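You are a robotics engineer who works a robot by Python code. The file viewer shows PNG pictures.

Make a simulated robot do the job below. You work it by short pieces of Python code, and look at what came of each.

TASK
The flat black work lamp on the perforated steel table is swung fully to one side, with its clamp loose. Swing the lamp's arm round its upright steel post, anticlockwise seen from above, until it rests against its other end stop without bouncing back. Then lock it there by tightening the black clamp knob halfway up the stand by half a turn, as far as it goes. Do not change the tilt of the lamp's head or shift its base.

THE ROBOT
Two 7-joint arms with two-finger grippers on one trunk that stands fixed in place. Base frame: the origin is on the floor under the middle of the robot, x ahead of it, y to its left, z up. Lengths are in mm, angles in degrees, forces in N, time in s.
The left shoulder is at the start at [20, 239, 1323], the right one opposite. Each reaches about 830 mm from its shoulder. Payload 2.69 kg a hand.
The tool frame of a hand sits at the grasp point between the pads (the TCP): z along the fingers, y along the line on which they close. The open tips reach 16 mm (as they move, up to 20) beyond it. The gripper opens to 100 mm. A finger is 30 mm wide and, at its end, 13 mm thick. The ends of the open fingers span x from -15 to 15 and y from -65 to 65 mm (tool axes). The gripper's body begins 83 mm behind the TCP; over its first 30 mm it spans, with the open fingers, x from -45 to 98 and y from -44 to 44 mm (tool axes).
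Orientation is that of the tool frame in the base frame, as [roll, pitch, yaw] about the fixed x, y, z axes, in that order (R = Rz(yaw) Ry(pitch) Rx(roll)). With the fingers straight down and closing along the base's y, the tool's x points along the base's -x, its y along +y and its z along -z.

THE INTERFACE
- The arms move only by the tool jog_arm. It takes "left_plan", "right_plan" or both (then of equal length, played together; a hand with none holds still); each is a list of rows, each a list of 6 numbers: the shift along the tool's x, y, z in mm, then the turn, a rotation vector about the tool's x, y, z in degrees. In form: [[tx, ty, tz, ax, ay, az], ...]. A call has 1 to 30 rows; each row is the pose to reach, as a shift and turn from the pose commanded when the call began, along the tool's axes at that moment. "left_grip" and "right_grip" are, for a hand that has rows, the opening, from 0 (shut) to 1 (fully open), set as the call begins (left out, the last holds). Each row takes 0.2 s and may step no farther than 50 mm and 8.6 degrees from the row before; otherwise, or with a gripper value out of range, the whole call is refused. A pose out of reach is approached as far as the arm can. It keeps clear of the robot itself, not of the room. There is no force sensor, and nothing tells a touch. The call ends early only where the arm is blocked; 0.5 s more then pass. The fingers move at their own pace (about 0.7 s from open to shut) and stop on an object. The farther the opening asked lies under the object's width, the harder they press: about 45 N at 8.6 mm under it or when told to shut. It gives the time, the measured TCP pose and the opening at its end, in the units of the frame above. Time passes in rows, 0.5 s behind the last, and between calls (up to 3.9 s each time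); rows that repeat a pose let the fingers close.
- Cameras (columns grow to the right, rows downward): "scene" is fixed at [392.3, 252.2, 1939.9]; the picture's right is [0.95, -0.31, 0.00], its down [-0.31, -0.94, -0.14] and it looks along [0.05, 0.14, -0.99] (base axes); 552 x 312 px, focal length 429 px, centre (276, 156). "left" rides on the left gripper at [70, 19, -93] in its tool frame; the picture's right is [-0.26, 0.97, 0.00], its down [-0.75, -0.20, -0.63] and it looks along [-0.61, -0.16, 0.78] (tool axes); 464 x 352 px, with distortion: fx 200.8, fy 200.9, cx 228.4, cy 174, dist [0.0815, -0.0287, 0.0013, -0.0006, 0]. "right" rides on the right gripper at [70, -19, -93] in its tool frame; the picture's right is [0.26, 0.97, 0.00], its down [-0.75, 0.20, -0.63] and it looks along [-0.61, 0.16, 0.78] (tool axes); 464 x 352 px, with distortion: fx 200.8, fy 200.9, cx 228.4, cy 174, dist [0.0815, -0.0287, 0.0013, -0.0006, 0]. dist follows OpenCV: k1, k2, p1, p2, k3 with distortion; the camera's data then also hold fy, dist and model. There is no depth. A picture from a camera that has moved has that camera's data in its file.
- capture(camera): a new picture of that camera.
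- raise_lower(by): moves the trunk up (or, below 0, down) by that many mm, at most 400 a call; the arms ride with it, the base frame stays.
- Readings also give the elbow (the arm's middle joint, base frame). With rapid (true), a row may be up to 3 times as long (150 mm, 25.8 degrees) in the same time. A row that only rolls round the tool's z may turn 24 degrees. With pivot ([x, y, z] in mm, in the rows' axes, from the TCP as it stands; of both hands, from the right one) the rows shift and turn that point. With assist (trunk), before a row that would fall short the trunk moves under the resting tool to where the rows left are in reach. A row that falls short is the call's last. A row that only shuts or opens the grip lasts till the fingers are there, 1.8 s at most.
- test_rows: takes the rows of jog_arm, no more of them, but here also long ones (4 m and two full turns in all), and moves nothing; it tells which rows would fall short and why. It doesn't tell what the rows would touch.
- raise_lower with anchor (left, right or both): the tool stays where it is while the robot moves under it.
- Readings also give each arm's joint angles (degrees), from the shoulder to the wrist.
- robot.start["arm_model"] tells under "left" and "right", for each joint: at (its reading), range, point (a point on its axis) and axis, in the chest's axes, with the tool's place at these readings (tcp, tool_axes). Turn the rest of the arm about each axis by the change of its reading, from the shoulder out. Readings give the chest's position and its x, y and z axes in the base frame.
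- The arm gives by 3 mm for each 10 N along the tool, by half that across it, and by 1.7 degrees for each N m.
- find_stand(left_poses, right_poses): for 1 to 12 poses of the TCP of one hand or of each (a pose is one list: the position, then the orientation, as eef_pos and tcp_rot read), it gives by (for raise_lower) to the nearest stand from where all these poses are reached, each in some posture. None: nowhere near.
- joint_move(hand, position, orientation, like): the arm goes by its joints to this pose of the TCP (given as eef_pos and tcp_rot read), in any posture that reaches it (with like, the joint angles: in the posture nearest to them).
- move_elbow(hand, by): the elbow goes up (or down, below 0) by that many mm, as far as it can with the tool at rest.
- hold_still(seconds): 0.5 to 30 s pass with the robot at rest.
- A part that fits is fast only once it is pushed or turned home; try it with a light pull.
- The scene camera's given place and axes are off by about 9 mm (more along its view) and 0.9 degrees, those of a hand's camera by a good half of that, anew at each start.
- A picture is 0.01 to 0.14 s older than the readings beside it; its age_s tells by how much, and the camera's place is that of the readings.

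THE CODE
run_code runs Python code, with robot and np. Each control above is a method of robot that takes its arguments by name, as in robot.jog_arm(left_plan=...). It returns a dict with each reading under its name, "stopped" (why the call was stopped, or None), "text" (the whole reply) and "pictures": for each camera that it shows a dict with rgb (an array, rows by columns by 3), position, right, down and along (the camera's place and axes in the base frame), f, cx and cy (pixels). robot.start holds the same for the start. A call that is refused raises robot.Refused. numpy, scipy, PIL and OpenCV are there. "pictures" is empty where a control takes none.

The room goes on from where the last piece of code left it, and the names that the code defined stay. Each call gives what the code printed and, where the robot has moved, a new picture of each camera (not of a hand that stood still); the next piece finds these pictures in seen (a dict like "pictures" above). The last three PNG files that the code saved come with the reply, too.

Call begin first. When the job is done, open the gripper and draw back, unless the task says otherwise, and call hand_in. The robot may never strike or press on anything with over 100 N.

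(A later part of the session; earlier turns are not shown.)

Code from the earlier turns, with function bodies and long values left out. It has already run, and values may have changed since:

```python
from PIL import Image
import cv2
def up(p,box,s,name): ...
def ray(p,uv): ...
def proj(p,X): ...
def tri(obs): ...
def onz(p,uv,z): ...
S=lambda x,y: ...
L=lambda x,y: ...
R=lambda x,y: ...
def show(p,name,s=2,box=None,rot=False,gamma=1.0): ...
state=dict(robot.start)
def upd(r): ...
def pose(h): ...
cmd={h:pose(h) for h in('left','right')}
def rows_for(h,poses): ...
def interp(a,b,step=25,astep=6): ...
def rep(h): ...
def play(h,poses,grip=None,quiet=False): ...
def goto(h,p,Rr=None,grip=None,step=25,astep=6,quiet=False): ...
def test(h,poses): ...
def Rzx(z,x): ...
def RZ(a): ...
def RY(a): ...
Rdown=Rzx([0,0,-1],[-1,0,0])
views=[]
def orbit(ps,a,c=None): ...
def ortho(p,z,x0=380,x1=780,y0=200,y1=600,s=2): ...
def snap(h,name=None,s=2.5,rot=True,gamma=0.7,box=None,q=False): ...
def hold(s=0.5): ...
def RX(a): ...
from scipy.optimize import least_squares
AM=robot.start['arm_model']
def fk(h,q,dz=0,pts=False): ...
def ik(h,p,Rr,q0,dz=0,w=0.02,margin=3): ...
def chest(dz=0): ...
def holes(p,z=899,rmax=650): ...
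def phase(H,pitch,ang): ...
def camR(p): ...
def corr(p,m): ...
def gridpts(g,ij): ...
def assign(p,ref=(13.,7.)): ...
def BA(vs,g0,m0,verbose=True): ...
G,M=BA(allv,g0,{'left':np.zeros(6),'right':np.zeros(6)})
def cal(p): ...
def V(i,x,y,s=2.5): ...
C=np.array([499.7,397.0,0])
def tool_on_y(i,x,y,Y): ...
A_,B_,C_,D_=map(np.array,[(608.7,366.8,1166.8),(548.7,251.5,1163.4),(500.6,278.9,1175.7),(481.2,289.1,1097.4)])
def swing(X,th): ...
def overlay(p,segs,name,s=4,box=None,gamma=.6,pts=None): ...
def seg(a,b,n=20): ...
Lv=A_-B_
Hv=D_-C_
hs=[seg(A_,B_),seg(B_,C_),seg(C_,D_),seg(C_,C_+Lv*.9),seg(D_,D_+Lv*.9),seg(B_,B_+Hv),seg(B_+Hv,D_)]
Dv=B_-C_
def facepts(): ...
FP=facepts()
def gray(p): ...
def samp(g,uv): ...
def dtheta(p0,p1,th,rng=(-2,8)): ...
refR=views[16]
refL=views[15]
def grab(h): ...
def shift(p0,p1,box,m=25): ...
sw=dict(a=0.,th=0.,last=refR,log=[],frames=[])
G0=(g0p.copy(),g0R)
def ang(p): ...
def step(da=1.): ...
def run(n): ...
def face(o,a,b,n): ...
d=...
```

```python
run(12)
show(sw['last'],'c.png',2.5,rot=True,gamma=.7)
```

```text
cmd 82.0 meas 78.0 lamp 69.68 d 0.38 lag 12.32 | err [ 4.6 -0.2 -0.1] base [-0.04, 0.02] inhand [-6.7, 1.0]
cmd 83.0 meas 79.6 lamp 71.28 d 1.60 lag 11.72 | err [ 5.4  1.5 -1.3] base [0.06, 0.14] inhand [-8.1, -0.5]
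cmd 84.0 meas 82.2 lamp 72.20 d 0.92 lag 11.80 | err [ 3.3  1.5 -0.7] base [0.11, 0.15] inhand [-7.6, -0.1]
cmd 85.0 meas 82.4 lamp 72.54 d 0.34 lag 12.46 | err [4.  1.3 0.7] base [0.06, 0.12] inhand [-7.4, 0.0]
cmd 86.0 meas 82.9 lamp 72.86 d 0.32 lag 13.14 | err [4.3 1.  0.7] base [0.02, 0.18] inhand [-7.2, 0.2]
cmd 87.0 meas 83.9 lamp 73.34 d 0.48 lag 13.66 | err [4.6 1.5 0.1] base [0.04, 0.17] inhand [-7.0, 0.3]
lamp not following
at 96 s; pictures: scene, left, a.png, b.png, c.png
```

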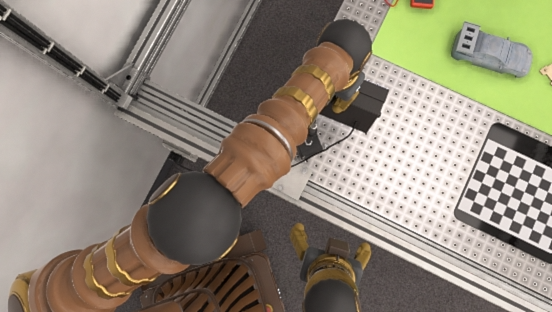

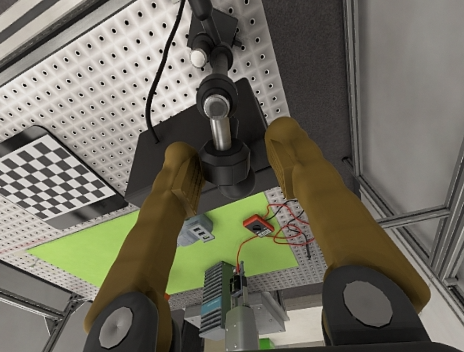

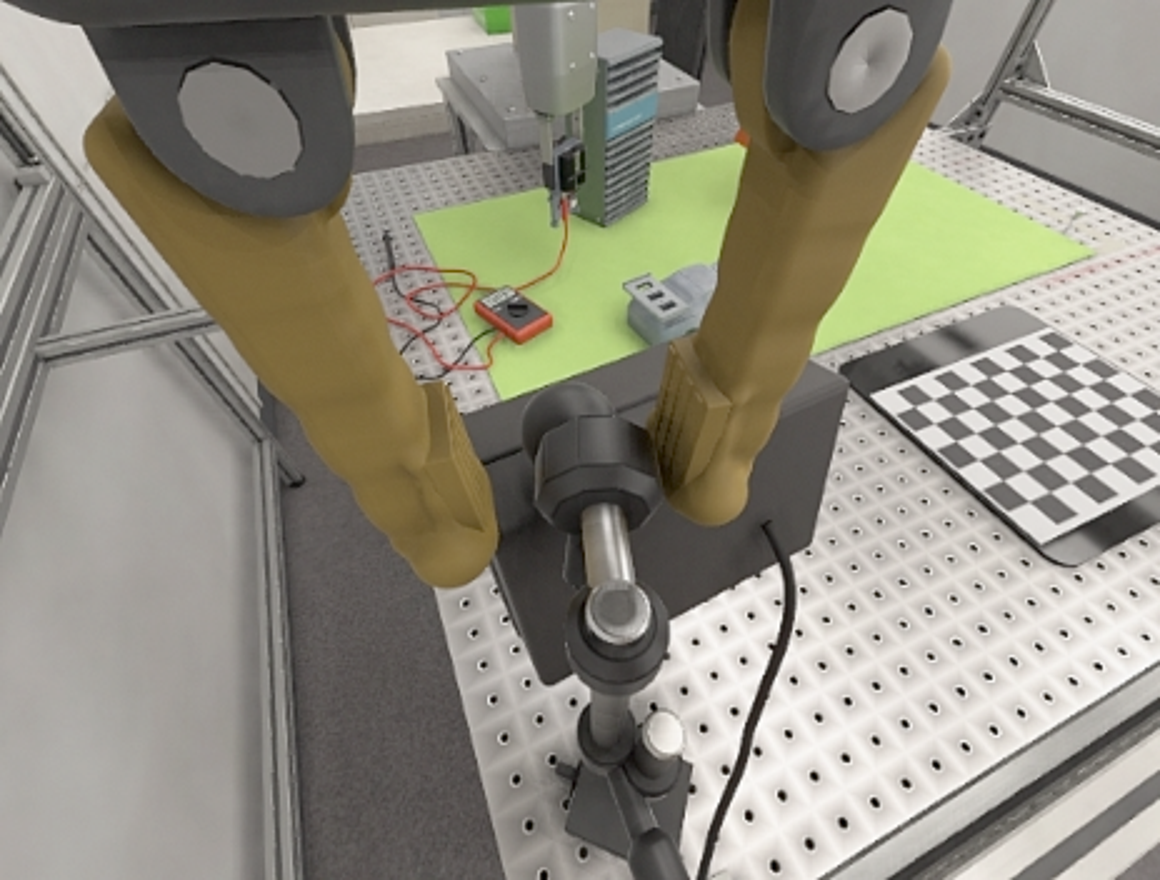

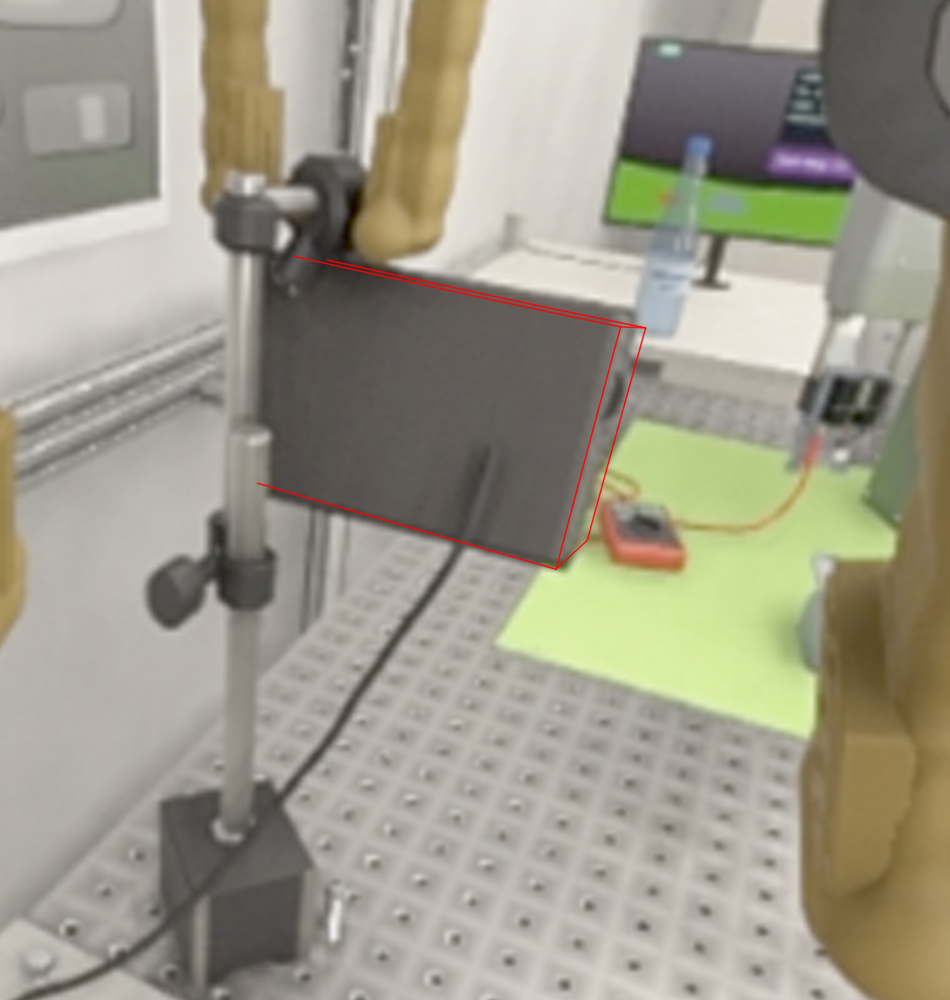

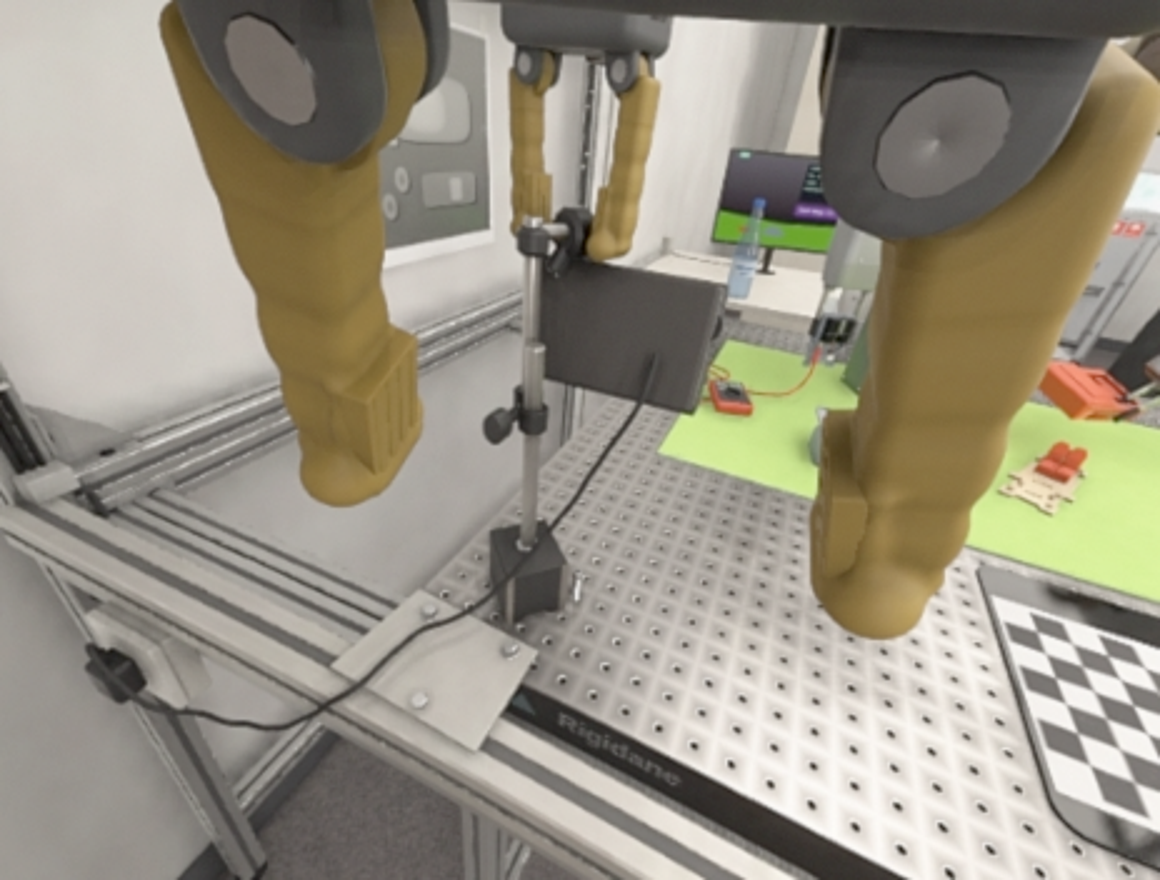

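```python
pcR=cal(refR)
def edge_off(g,uv0,n,w=5):
    ts=np.arange(-w,w+.01,.1)
    prof=np.array([samp(g,uv0+t*n).mean() for t in ts]);d=np.gradient(prof)
    d=np.clip(d-0.5*d.max(),0,None);return (d*ts).sum()/d.sum()
def absang(p,th):
    g=gray(p)
    for it in range(3):
        cands=[seg(C_+.15*Hv,C_+.85*Hv),seg(B_+.15*Hv,B_+.85*Hv)]
        e=min(cands,key=lambda s:proj(pcR,swing(s,th))[:,0].mean())
        uv=proj(pcR,swing(e,th));n=np.array([-1.,0])
        o1=edge_off(g,uv,n);j1=((proj(pcR,swing(e,th+1))-uv).mean(0)@np.array([-1,(uv[-1,0]-uv[0,0])/(uv[-1,1]-uv[0,1])]))
        th+=o1/j1
    return th,j1
for (pr,pl),l in list(zip(sw['frames'],sw['log']))[60:]:
    print(np.round(l,2).tolist(),np.round(absang(pr,l[2]),2).tolist(),round(pl['pose'][1].as_euler('xyz',degrees=True)[2],1))
```

```text
[61.0, 61.01, 52.96, 2.18] [56.82, -0.71] -170.6
[62.0, 61.32, 53.14, 0.18] [56.81, -0.71] -169.4
[63.0, 62.61, 54.66, 1.52] [59.16, -0.74] -168.2
[64.0, 63.1, 55.7, 1.04] [61.02, -0.76] -167.4
[65.0, 63.43, 55.96, 0.26] [60.59, -0.75] -166.3
[66.0, 63.95, 57.16, 1.2] [61.77, -0.77] -165.4
[67.0, 66.28, 58.18, 1.02] [63.37, -0.78] -164.5
[68.0, 66.23, 58.92, 0.74] [64.05, -0.79] -163.4
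[69.0, 67.78, 59.56, 0.64] [64.61, -0.8] -162.5
[70.0, 68.25, 59.92, 0.36] [64.84, -0.8] -161.6
[71.0, 70.49, 61.44, 1.52] [65.93, -0.81] -160.5
[72.0, 70.78, 61.78, 0.34] [66.28, -0.81] -159.5
[73.0, 71.23, 62.26, 0.48] [66.64, -0.82] -158.5
[74.0, 72.69, 63.74, 1.48] [67.76, -0.83] -157.4
[75.0, 73.47, 64.74, 1.0] [68.39, -0.83] -156.3
[76.0, 74.3, 65.3, 0.56] [68.77, -0.83] -155.5
[77.0, 75.23, 66.86, 1.56] [69.57, -0.84] -154.2
[78.0, 76.02, 67.7, 0.84] [70.02, -0.84] -153.4
[79.0, 77.25, 68.08, 0.38] [70.07, -0.84] -152.3
[80.0, 77.64, 68.46, 0.38] [69.95, -0.84] -151.3
[81.0, 77.57, 69.3, 0.84] [70.68, -0.85] -150.3
[82.0, 77.97, 69.68, 0.38] [71.15, -0.85] -149.4
[83.0, 79.65, 71.28, 1.6] [72.03, -0.86] -148.4
[84.0, 82.22, 72.2, 0.92] [72.74, -0.86] -147.2
[85.0, 82.43, 72.54, 0.34] [73.19, -0.87] -146.4
[86.0, 82.92, 72.86, 0.32] [73.61, -0.87] -145.4
[87.0, 83.9, 73.34, 0.48] [74.67, -0.88] -144.4
at 96 s; pictures: none, as the robot has not moved
```

```python
def refine(p,rmax=650,prior=(2,.4)):
    p['e']=np.zeros(6)
    for it in range(2):
        pc=cal(p)
        if it==0: H=holes(pc,G[2],rmax)
        if len(H)<8: return 0
        X=np.array([onz(pc,uv,G[2]) for uv in H[:,:2]])
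        ab=RZ(-G[3]).apply(X-G[:3])[:,:2]/G[4];ij=np.round(ab);ok=np.abs(ab-ij).max(1)<(0.3 if it==0 else 0.12)
        p['ij']=ij[ok];p['uv']=H[ok,:2];Xg=gridpts(G,p['ij'])
        f=lambda e:np.r_[((proj(corr(p,M[p['hand']]+e),Xg)-p['uv'])/.2).ravel(),e[:3]/prior[0],e[3:]/prior[1]]
        p['e']=least_squares(f,p['e'],loss='soft_l1').x
    return ok.sum()
def edge_res(pc,g,E,w=3):
    uv=proj(pc,E);t=uv[-1]-uv[0];t/=np.linalg.norm(t);n=np.array([-t[1],t[0]])
    ts=np.arange(-w,w+.01,.1);prof=np.array([samp(g,uv+s*n).mean() for s in ts]);d=np.abs(np.gradient(prof))
    d=np.clip(d-0.5*d.max(),0,None);return (d*ts).sum()/d.sum(),n
EL=[seg(D_+.03*Lv,D_+.5*Lv),seg(C_+.3*Hv,C_+.95*Hv)]
def angL(p,th):
    pc=cal(p);g=gray(p);out=[]
    for E in EL:
        t=th
        for it in range(3):
            o,n=edge_res(pc,g,swing(E,t));j=(proj(pc,swing(E,t+1))-proj(pc,swing(E,t))).mean(0)@n;t+=o/j
        out.append(t)
    return np.array(out)
for i in [0,20,40]+list(range(66,87)):
    (pr,pl),l=sw['frames'][i],sw['log'][i]
    n=refine(pl)
    print(np.round(l,2).tolist(),n,np.round(angL(pl,l[2]),2).tolist(),np.round(pl['e'],1))
overlay(pl,[swing(s,74) for s in hs],'a.png',5,(100,40,300,240))
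```

```text
[1.0, 1.02, -0.02, -0.02] 103 [-0.29, -0.2] [-0.4 -0.7  0.7  0.2 -0.1  0.1]
[21.0, 21.28, 13.86, 1.68] 76 [13.14, 13.39] [-0.3  0.7 -1.2 -0.  -0.   0.1]
[41.0, 40.96, 33.98, 0.86] 96 [32.25, 32.2] [ 0.6  0.4  0.5 -0.2 -0.   0. ]
[67.0, 66.28, 58.18, 1.02] 82 [57.48, 57.67] [-1.3  0.7 -0.  -0.   0.   0.1]
[68.0, 66.23, 58.92, 0.74] 84 [58.54, 58.51] [-1.5  1.3  0.5  0.1  0.  -0. ]
[69.0, 67.78, 59.56, 0.64] 80 [59.38, 59.37] [-0.5 -0.1 -1.2 -0.   0.  -0. ]
[70.0, 68.25, 59.92, 0.36] 78 [59.73, 59.73] [-0.8 -0.   0.6 -0.  -0.   0.1]
[71.0, 70.49, 61.44, 1.52] 79 [61.56, 61.56] [-0.8  0.2 -0.1  0.   0.   0. ]
[72.0, 70.78, 61.78, 0.34] 75 [61.72, 61.75] [-1.2 -0.5 -2.  -0.1  0.1  0.1]
[73.0, 71.23, 62.26, 0.48] 76 [62.08, 62.18] [-0.5  0.7  0.5 -0.   0.   0.1]
[74.0, 72.69, 63.74, 1.48] 73 [63.68, 63.89] [-0.8  0.6 -0.4 -0.2 -0.   0.1]
[75.0, 73.47, 64.74, 1.0] 73 [65.26, 65.29] [-1.  -0.3 -0.8  0.   0.  -0. ]
[76.0, 74.3, 65.3, 0.56] 73 [65.57, 65.77] [-1.1  0.7  0.6 -0.2  0.1  0.1]
[77.0, 75.23, 66.86, 1.56] 73 [67.5, 67.59] [-0.3  0.4 -0.3 -0.   0.   0. ]
[78.0, 76.02, 67.7, 0.84] 73 [68.38, 68.4] [-1.8  0.5  0.  -0.1 -0.1  0.1]
[79.0, 77.25, 68.08, 0.38] 76 [69.05, 69.03] [-0.7 -0.1 -0.9  0.   0.1  0.1]
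[80.0, 77.64, 68.46, 0.38] 80 [69.36, 69.36] [-0.9  0.   0.3 -0.1  0.   0.1]
[81.0, 77.57, 69.3, 0.84] 83 [70.29, 70.39] [-0.9  0.1 -1.2 -0.  -0.1  0.1]
[82.0, 77.97, 69.68, 0.38] 84 [70.97, 70.94] [-0.3  1.8  0.1 -0.   0.   0.1]
[83.0, 79.65, 71.28, 1.6] 90 [72.65, 72.69] [ 0.1  0.4  0.3  0.  -0.  -0. ]
[84.0, 82.22, 72.2, 0.92] 89 [73.7, 73.75] [-1.5 -0.1 -1.5 -0.   0.1  0. ]
[85.0, 82.43, 72.54, 0.34] 92 [74.36, 74.44] [-1.  -0.3 -0.6  0.1  0.  -0. ]
[86.0, 82.92, 72.86, 0.32] 91 [75.07, 75.06] [ 0.4  0.5 -0.3  0.1  0.1  0.2]
[87.0, 83.9, 73.34, 0.48] 92 [75.73, 72.52] [-0.2  1.8 -0.6 -0.  -0.1 -0. ]
at 96 s; pictures: a.png
```

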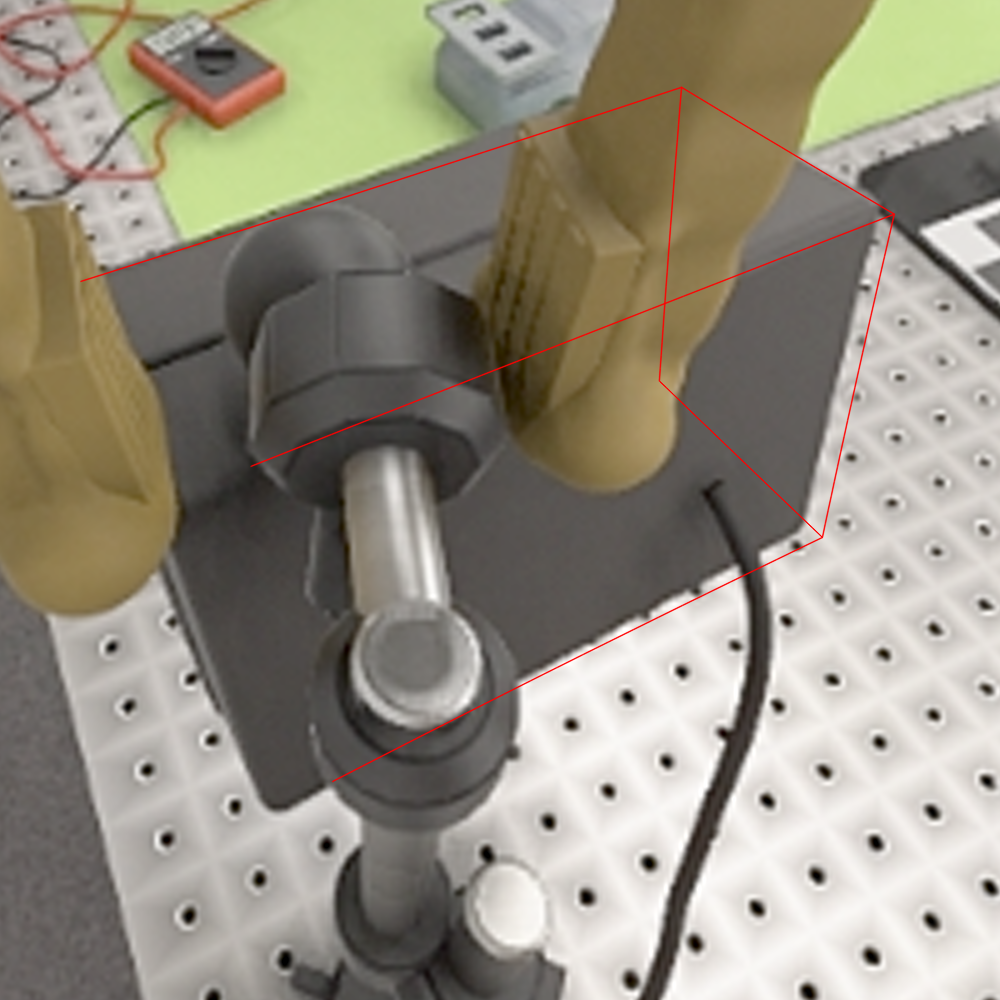

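```python
sw['th']=75.73;sw['hist']=[74.36,75.07,75.73]
def measL():
    pl=grab('left');n=refine(pl);t=angL(pl,sw['th']+0.5);return pl,t,n
def step2(da=1.):
    a0=sw['a'];sw['a']+=da
    play('left',[orbit(G0,a0+da/2,C),orbit(G0,sw['a'],C)],quiet=True)
    pr=grab('right');pl,t,n=measL()
    th=t.mean() if abs(t[0]-t[1])<.5 else t[0]
    d=th-sw['th'];sw['th']=th;sw['hist'].append(th);sw['last']=pr;sw['frames'].append((pr,pl))
    pm=pose('left')[0];am=(ang(pm)-ang(G0[0])+90)%360-90
    bs=shift(refR,pr,(256,112,272,140),5);ls=shift(refL,pl,(216,140,256,192))
    print('cmd %.1f meas %.1f lamp %.2f %.2f d %.2f lag %.2f | err'%(sw['a'],am,*t,d,sw['a']-th),pm-cmd['left'][0],'w',state['left_width'],'base',np.round(bs,2).tolist(),'inhand',np.round(ls,1).tolist(),n)
    return d
def run2(n):
    for i in range(n):
        step2(1);H=sw['hist']
        if H[-1]-H[-3]<0.5: print('lamp not following');break
    show(sw['frames'][-1][1],'a.png',2.5,rot=True,gamma=.7)
    overlay(sw['last'],[swing(s,sw['th']) for s in hs],'b.png',5,(110,100,300,300))
run2(15)
```

```text
cmd 88.0 meas 85.1 lamp 77.21 77.06 d 1.41 lag 10.86 | err [ 4.4  1.6 -0.4] w 41.8 base [0.71, 0.71] inhand [-7.5, -1.0] 93
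cmd 89.0 meas 86.3 lamp 78.48 78.63 d 1.42 lag 10.45 | err [4.7 2.3 0.3] w 41.8 base [0.76, 0.73] inhand [-7.5, -0.8] 100
cmd 90.0 meas 86.8 lamp 79.06 79.02 d 0.49 lag 10.96 | err [4.9 2.1 0.3] w 41.8 base [0.67, 0.65] inhand [-7.3, -0.6] 101
cmd 91.0 meas 86.0 lamp 79.42 79.45 d 0.39 lag 11.57 | err [ 4.8 -0.5 -1.5] w 41.8 base [0.64, 0.67] inhand [-7.1, -0.6] 106
cmd 92.0 meas 86.4 lamp 79.57 79.59 d 0.15 lag 12.42 | err [ 5.1 -1.  -1.5] w 42.2 base [0.71, 0.66] inhand [-6.3, -0.2] 110
cmd 93.0 meas 87.4 lamp 79.56 79.57 d -0.02 lag 13.44 | err [ 5.4 -0.5  0.2] w 42.2 base [0.68, 0.75] inhand [-6.2, 0.4] 109
lamp not following
at 100 s; pictures: scene, left, a.png, b.png
```

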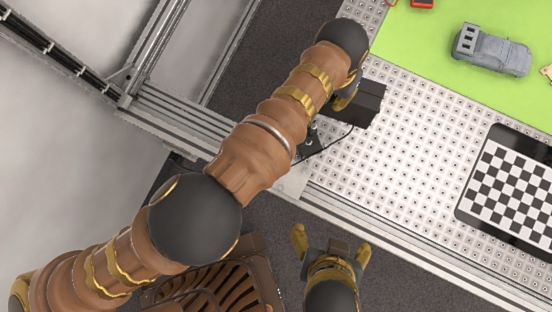

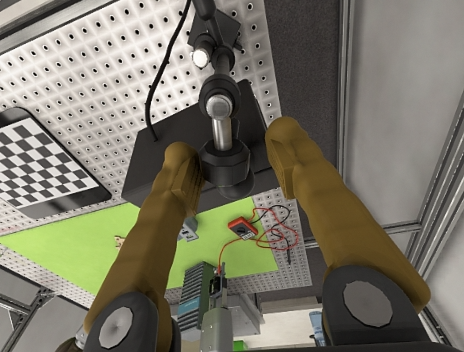

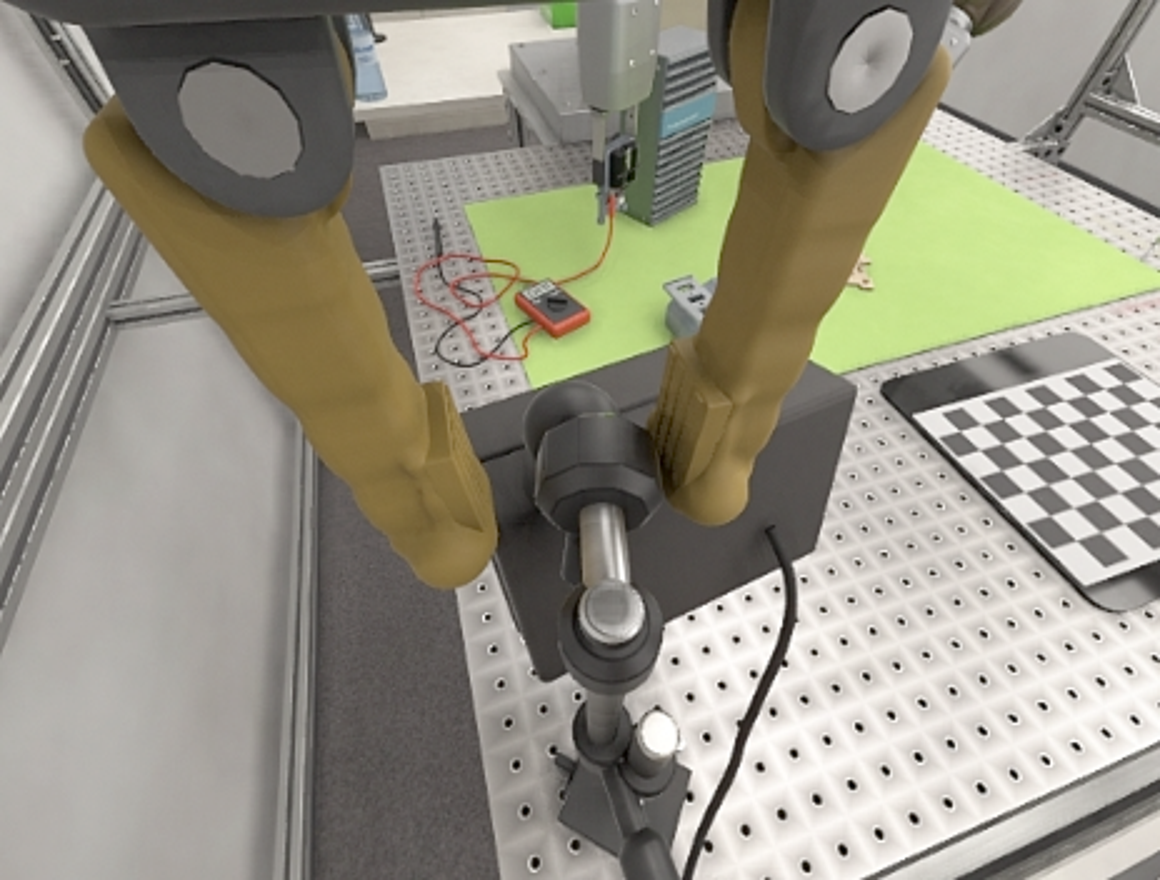

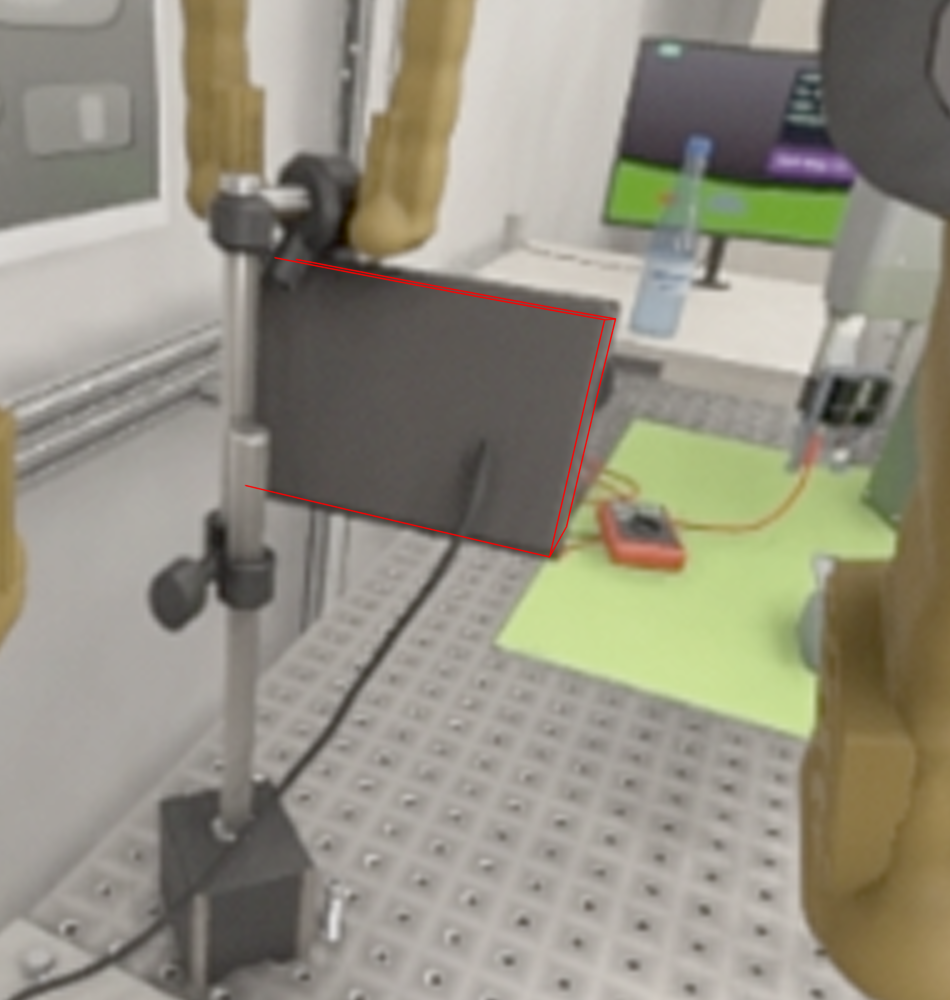

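```python
step2(1)
def crop(p,box,s=10,gamma=.6):
    a=(255*(np.asarray(p['rgb'])/255.)**gamma).astype(np.uint8)[box[1]:box[3],box[0]:box[2]]
    return cv2.resize(a,None,fx=s,fy=s,interpolation=cv2.INTER_CUBIC)[::-1,::-1]
bx=(228,100,280,150)
Image.fromarray(np.hstack([crop(refR,bx),crop(sw['last'],bx)])).save('a.png')
for pr,pl in sw['frames'][-10:]: print(np.round(shift(sw['frames'][-11][0],pr,(256,130,272,146),4),2).tolist(),np.round(shift(sw['frames'][-11][0],pr,(244,145,260,172),4),2).tolist())
rep('left')
```

```text
cmd 94.0 meas 87.4 lamp 79.62 79.64 d 0.07 lag 14.37 | err [ 6.  -1.1  0.3] w 42.2 base [0.74, 0.7] inhand [-5.0, 0.7] 111
[0.01, -0.01] [-0.0, 0.11]
[-0.03, -0.01] [-0.07, 0.01]
[0.03, -0.04] [-0.06, 0.04]
[-0.02, -0.04] [-0.05, 0.04]
[0.03, -0.02] [-0.03, 0.08]
[-0.03, -0.05] [-0.02, 0.09]
[-0.03, -0.03] [-0.07, 0.04]
[0.04, 0.01] [0.06, 0.07]
[0.04, 0.07] [0.04, 0.1]
[0.04, 0.11] [0.08, 0.11]
left t 100.9 pos [ 529.6  436.8 1205.3] rot [ 179.5   -0.2 -137.8] w 42.2 err [ 6.  -1.1  0.3] [ 0.2  0.5 -0.6] 
  j [131.8   3.7 -34.   72.9  25.  -64.7   4.7] elbow [ 277.3  277.1 1518.1]
at 101 s; pictures: scene, a.png
```

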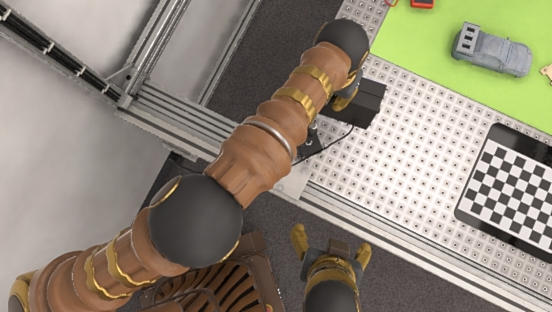

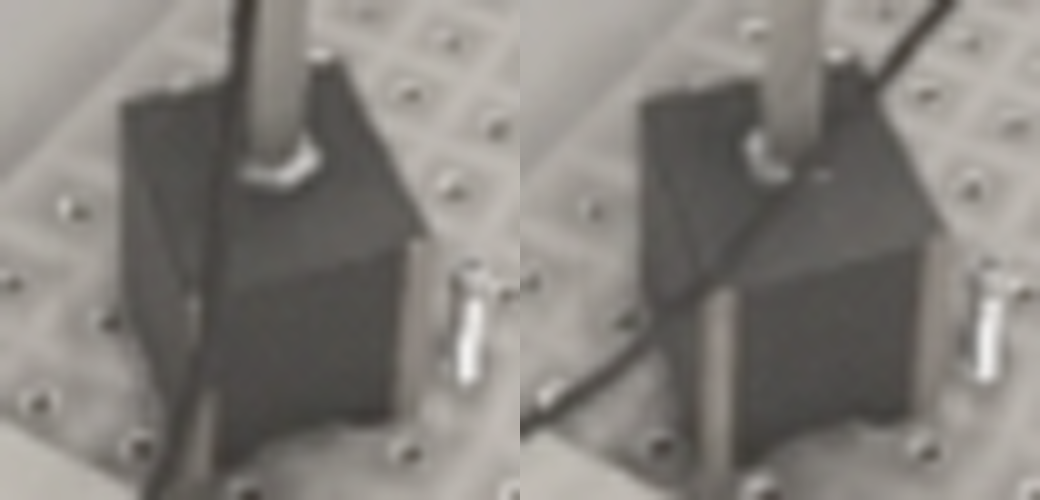

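```python
step2(-2)
for i in (13,15):
    refine(views[i])
ims=[]
for i in (0,1,2,7,8,9,11,13):
    pc=cal(views[i]);u,v=proj(pc,[484,419,1082])[0];u=int(u);v=int(v)
    a=np.pad(np.asarray(views[i]['rgb']),((40,40),(40,40),(0,0)))
    a=(255*(a/255.)**.5).astype(np.uint8)[v+40-20:v+40+20,u+40-20:u+40+20]
    ims.append(cv2.resize(a,None,fx=8,fy=8,interpolation=cv2.INTER_CUBIC))
Image.fromarray(np.vstack([np.hstack(ims[:4]),np.hstack(ims[4:])])).save('a.png')
```

```text
cmd 92.0 meas 87.1 lamp 79.60 79.71 d 0.03 lag 12.34 | err [5.1 0.1 0.1] w 42.2 base [0.72, 0.66] inhand [-7.1, 0.1] 110
at 102 s; pictures: scene, a.png
```

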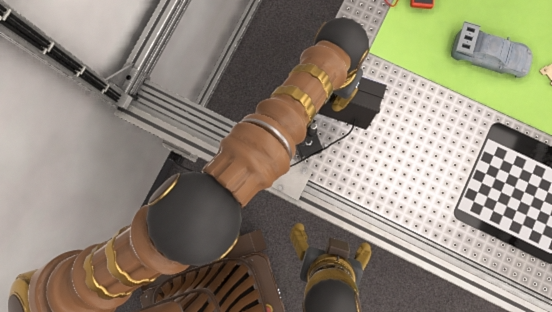

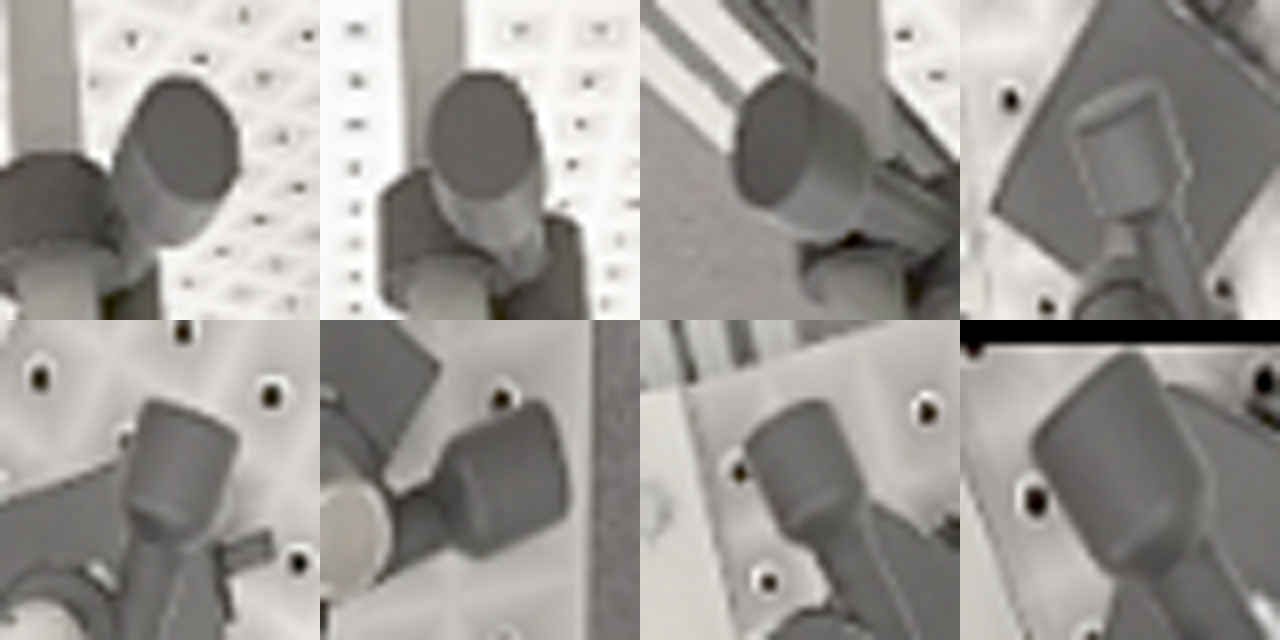

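```python
ids=(0,1,2,7,8,9,11,13)
def T(k,X,Y):
    i=ids[k];u,v=proj(cal(views[i]),[484,419,1082])[0];X-=320*(k%4);Y-=320*(k//4)
    return np.array([int(u)-20+(X+.5)/8-.5,int(v)-20+(Y+.5)/8-.5])
sil={0:[(182,76),(240,150),(225,200),(165,247),(118,170),(135,115),(215,92)],
     1:[(478,70),(430,135),(540,150),(445,200),(520,90),(445,88)],
     2:[(785,70),(735,155),(765,210),(810,235),(750,100)],
     4:[(147,400),(190,408),(238,437),(127,470),(218,500)],
     5:[(543,400),(559,440),(570,503),(485,428),(510,543)],
     6:[(745,435),(780,408),(825,398),(772,495),(855,465)],
     7:[(1030,445),(1080,385),(1135,348),(1085,530),(1185,445)]}
fac={0:[(200,202),(142,140),(165,185)],1:[(488,198),(445,175),(525,175)],2:[(812,120),(795,180)]}
def ring(k,s,n=60):
    F=k[:3];az=np.radians(k[3]);ax=np.array([np.cos(az),np.sin(az),0]);h=np.array([-ax[1],ax[0],0]);v=np.array([0,0,1.])
    ph=np.radians(k[7]);h,v=np.cos(ph)*h+np.sin(ph)*v,np.cos(ph)*v-np.sin(ph)*h
    t=np.linspace(0,2*np.pi,n)[:,None];return F-s*ax+k[4]*np.cos(t)*h+k[5]*np.sin(t)*v
def hd(pts,q):
    hl=cv2.convexHull((pts*100).astype(np.float32));return cv2.pointPolygonTest(hl,(float(q[0]*100),float(q[1]*100)),True)/100
def fk_(k):
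    r=[]
    for t,ps in sil.items():
        pts=proj(cal(views[ids[t]]),np.vstack([ring(k,0),ring(k,k[6])]));r+=[hd(pts,T(t,*q)) for q in ps]
    for t,ps in fac.items():
        pts=proj(cal(views[ids[t]]),ring(k,0));r+=[hd(pts,T(t,*q)) for q in ps]
    return np.array(r)
s=least_squares(lambda d:fk_(k0+d-1),np.ones(8),diff_step=0.03) if (k0:=np.array([478.2,423.8,1082.1,143,7.5,10,14,0])) is not None else 0
K0=k0+s.x-1;print(K0,np.sqrt(np.diag(np.linalg.inv(s.jac.T@s.jac)))*s.fun.std(),s.fun.std())
TH=79.85
KF=swing(K0[:3],TH);kaz=K0[3]+TH;kax=np.array([np.cos(np.radians(kaz)),np.sin(np.radians(kaz)),0])
print(KF,kaz,'along',(KF-C)@kax,'side',(KF-C)@np.array([-kax[1],kax[0],0]))
cmd['right']=pose('right')
def Rk(roll): return Rzx(-kax,[0,0,-1])*RZ(roll)
pre=KF+kax*110
test('right',[([400,200,1150],RZ(50)*RY(-55)*Rdown),(pre,Rk(0)),(KF,Rk(0))]+[(KF,Rk(a)) for a in (50,100,150,200)])
q=state['right_joint angles']
for ps in [([400,200,1150],RZ(50)*RY(-55)*Rdown),(pre,Rk(0)),(KF,Rk(0))]+[(KF,Rk(a)) for a in (50,100,150,200)]:
    q,e=ik('right',np.array(ps[0]),ps[1],q);print(q,round(e,1),fk('right',q,pts=True)[2][[3,5]].ravel())
```

```text
[ 476.9  424.7 1081.9  146.9    7.5   11.2   13.3    1.5] [0.1 0.1 0.2 0.9 0.1 0.2 0.7 1.9] 0.3438097275865756
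[ 468.4  379.4 1081.9] 226.7757407453569 along 34.22905245162067 side -10.765181635992203
right hand would fall short: row 3, 4, 5, 6, 7 (row 3: the arm would meet the robot's body; short by 92.0 mm and 0.0 degrees; no clear posture reaches the last pose from here; with assist the robot looks for a place from which the rows are in reach)
[  86.9    1.2   83.3  110.7   30.8   62.8 -104.1] 0.0 [ 365.7 -217.1 1296.2  292.1   71.4 1267.6]
[ 67.1 -16.5  65.   83.2 -31.8  63.3 -68.6] 0.0 [ 314.5 -122.4 1189.3  252.7  149.9 1081.9]
[ 52.9 -20.   90.   60.4 -44.4  30.5 -81.2] 36.0 [ 274.2 -101.6 1141.9  336.2  186.9 1093.3]
[ 52.8 -20.   90.   60.4 -44.4  30.5 -31.2] 36.1 [ 274.1 -101.6 1141.8  336.1  186.9 1093.2]
[ 52.8 -20.   90.   60.4 -44.4  30.4  18.8] 36.1 [ 274.1 -101.6 1141.8  336.1  186.9 1093.3]
[ 52.8 -20.   90.   60.4 -44.4  30.5  68.8] 36.1 [ 274.1 -101.6 1141.8  336.1  187.  1093.3]
[ 52.8 -20.   90.   60.4 -44.4  30.5 118.8] 36.1 [ 274.1 -101.6 1141.9  336.1  187.  1093.4]
at 102 s; pictures: scene
```

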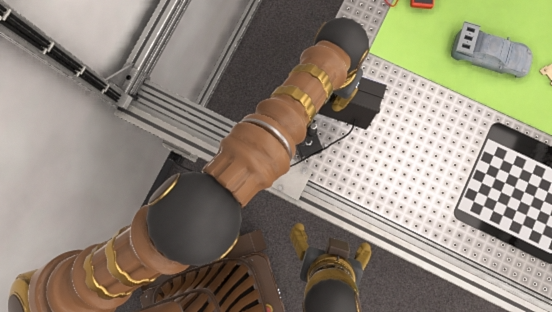

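```python
def P6(p,Rr): return [float(x) for x in np.r_[p,Rr.as_euler('xyz',degrees=True)]]
r=robot.find_stand(left_poses=[P6(*pose('left'))],right_poses=[P6(KF+kax*50,Rk(0)),P6(KF,Rk(0)),P6(KF,Rk(90)),P6(KF,Rk(190))]);print(r['text'])
r=robot.find_stand(left_poses=[P6(KF+kax*70,Rk(0)),P6(KF,Rk(0)),P6(KF,Rk(90)),P6(KF,Rk(190))]);print(r['text'])
rng=np.random.default_rng(0)
for h,dz in (('right',-100),('right',-200),('right',-300),('left',0)):
    print(h,dz)
    rg=np.array(AM[h]['range'])
    for t in range(10):
        q,e=ik(h,KF,Rk(0),rng.uniform(rg[:,0],rg[:,1])*.7,dz,w=0.002)
        if e<1: print(q,round(e,1),fk(h,q,dz,pts=True)[2][3])
```

```text
solution.py:74: UserWarning: Gimbal lock detected. Setting third angle to zero since it is not possible to uniquely determine all angles.
by: None
by: 0.0
right -100
right -200
right -300
left 0
[ 106.2   -4.    -1.3  117.6 -129.3  -96.1 -169. ] 0.0 [ 362.1  216.1 1378.8]
[  42.8   53.9   99.6  117.6  146.4 -112.   104.1] 0.0 [ 190.   481.3 1167. ]
[106.2  -4.   -1.3 117.5  50.6  96.2  11. ] 0.0 [ 362.1  216.3 1378.6]
at 102 s; pictures: scene
```

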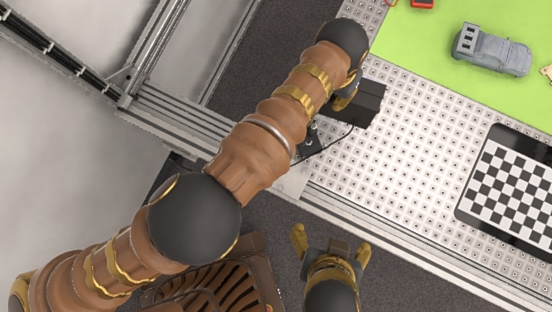

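```python
step2(-2);step2(-2);step2(-2)
hold(5);print(measL()[1:])
play('left',[cmd['left']]*2,grip=0.6)
goto('left',cmd['left'][0]+[0,0,70],step=12)
print(measL()[1:])
```

```text
cmd 90.0 meas 87.0 lamp 79.66 79.59 d -0.03 lag 10.37 | err [ 4.7  2.1 -0.4] w 42.0 base [0.72, 0.66] inhand [-7.6, -1.1] 104
cmd 88.0 meas 85.9 lamp 79.66 79.61 d 0.00 lag 8.37 | err [4.8 3.2 0. ] w 42.0 base [0.7, 0.69] inhand [-6.1, -2.5] 104
cmd 86.0 meas 83.2 lamp 79.61 79.65 d -0.00 lag 6.37 | err [ 4.2  1.3 -0.9] w 42.0 base [0.6, 0.6] inhand [-5.2, -2.1] 96
(array([79.5, 79.6]), np.int64(98))
left t 110.0 pos [ 534.6  437.2 1204.8] rot [ 179.5   -0.3 -145.2] w 60.0 err [ 5.5  3.  -0.2] [ 0.2  0.5 -0. ] 
  j [131.8   4.6 -32.2  71.8  23.1 -64.7  -1. ] elbow [ 275.8  280.4 1521.2]
left t 111.8 pos [ 534.8  436.  1275.4] rot [ 179.5   -0.3 -145.2] w 60.0 err [5.7 1.8 0.4] [ 0.2  0.5 -0. ] 
  j [135.9   3.8 -35.1  65.4  22.  -75.3   0.3] elbow [ 257.8  277.9 1533.7]
(array([79.8, 79.8]), np.int64(110))
at 112 s; pictures: scene, left
```

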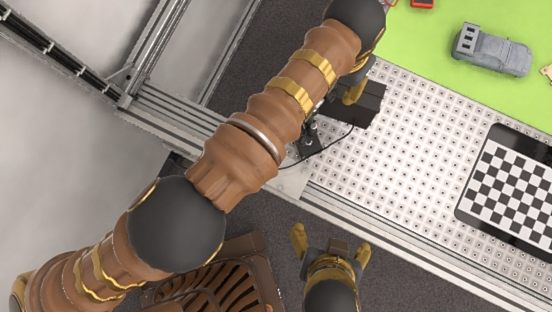

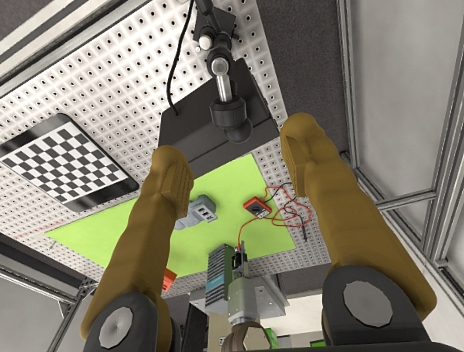

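```python
cmd['left']=pose('left');cmd['right']=pose('right')
q0=state['right_joint angles']
for pos in ([560,120,1150],[580,140,1120],[560,150,1100],[600,100,1150]):
  for yaw in (75,90):
    for pit in (-25,-45):
        q,e=ik('right',np.array(pos),RZ(yaw)*RY(pit)*Rdown,q0)
        print(pos,yaw,pit,q,round(e,1))
```

```text
[560, 120, 1150] 75 -25 [ 100.5    4.    77.3   77.8   90.    52.4 -169. ] 42.8
[560, 120, 1150] 75 -45 [ 102.1   10.9   68.4   85.7   90.    25.2 -169. ] 29.4
[560, 120, 1150] 90 -25 [ 109.4    3.6   63.7   85.5   90.    36.7 -169. ] 75.1
[560, 120, 1150] 90 -45 [ 111.3    7.2   52.9   89.4   90.     7.2 -169. ] 63.5
[580, 140, 1120] 75 -25 [  99.1   -1.    72.    71.2   90.    46.6 -169. ] 49.3
[580, 140, 1120] 75 -45 [  99.8    5.3   64.6   78.2   90.    20.9 -169. ] 34.3
[580, 140, 1120] 90 -25 [ 107.5   -1.8   58.4   79.    90.    30.7 -169. ] 79.6
[580, 140, 1120] 90 -45 [ 107.6    1.8   50.    81.9   90.     3.9 -169. ] 67.2
[560, 150, 1100] 75 -25 [  97.7   -2.3   71.2   71.9   90.    46.  -169. ] 41.4
[560, 150, 1100] 75 -45 [  98.6    4.    63.4   78.8   90.    19.6 -169. ] 26.7
[560, 150, 1100] 90 -25 [ 106.    -3.3   58.1   79.4   90.    30.6 -169. ] 71.7
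[560, 150, 1100] 90 -45 [110.5 -19.6  17.   55.   47.3 -44.8 -99.8] 0.1
[600, 100, 1150] 75 -25 [ 102.     4.7   72.9   75.    90.    47.9 -169. ] 57.5
[600, 100, 1150] 75 -45 [ 103.    11.    65.    81.8   90.    21.8 -169. ] 43.4
[600, 100, 1150] 90 -25 [ 111.6    3.3   57.1   82.9   90.    29.8 -169. ] 88.2
[600, 100, 1150] 90 -45 [ 112.1    6.5   47.9   85.4   89.9    2.1 -169. ] 76.3
at 112 s; pictures: none, as the robot has not moved
```

```python
R1=cmd['right'][1]
Rt=Rzx([-0.05,0.98,-0.15],[0,0,1])
path=[([480,130,1190],R1*RZ(60)),([500,120,1180],Rt*RZ(-70)),([540,150,1150],Rt)]
q=state['right_joint angles'];prev=cmd['right'];full=[]
for ps in path:
    for pp in interp(prev,ps):
        q,e=ik('right',pp[0],pp[1],q);full.append(pp)
    prev=(np.array(ps[0],float),ps[1]);print(q,round(e,1),fk('right',q,pts=True)[2][[3,5]].ravel())
r=test('right',path)
if 'every row is in reach' in r['text']:
    play('right',full);snap('right','a.png',rot=False)
```

```text
[115.4  -1.7  70.   81.4 110.1  56.7 -96.8] 0.0 [ 339.2 -201.2 1445.9  439.8   73.4 1382.9]
[  66.3   19.7  107.1   82.4  135.    37.1 -140.4] 0.0 [ 330.4 -321.1 1199.4  510.3  -82.4 1210.9]
[ 72.1  10.6  96.2  63.2 155.9  40.2 -89. ] 0.0 [ 348.4 -269.4 1221.1  550.3  -52.4 1181. ]
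every row is in reach
right t 119.6 pos [ 540.6  150.8 1148.7] rot [-179.9  -81.5   92.9] w 100.0 err [ 0.6  0.8 -1.3] [0.2 0.  0.1] 
  j [ 66.2   9.3 107.   62.9 140.8  43.7 -81.8] elbow [ 321.4 -263.6 1202.2]
view 17
at 120 s; pictures: scene, right, a.png
```

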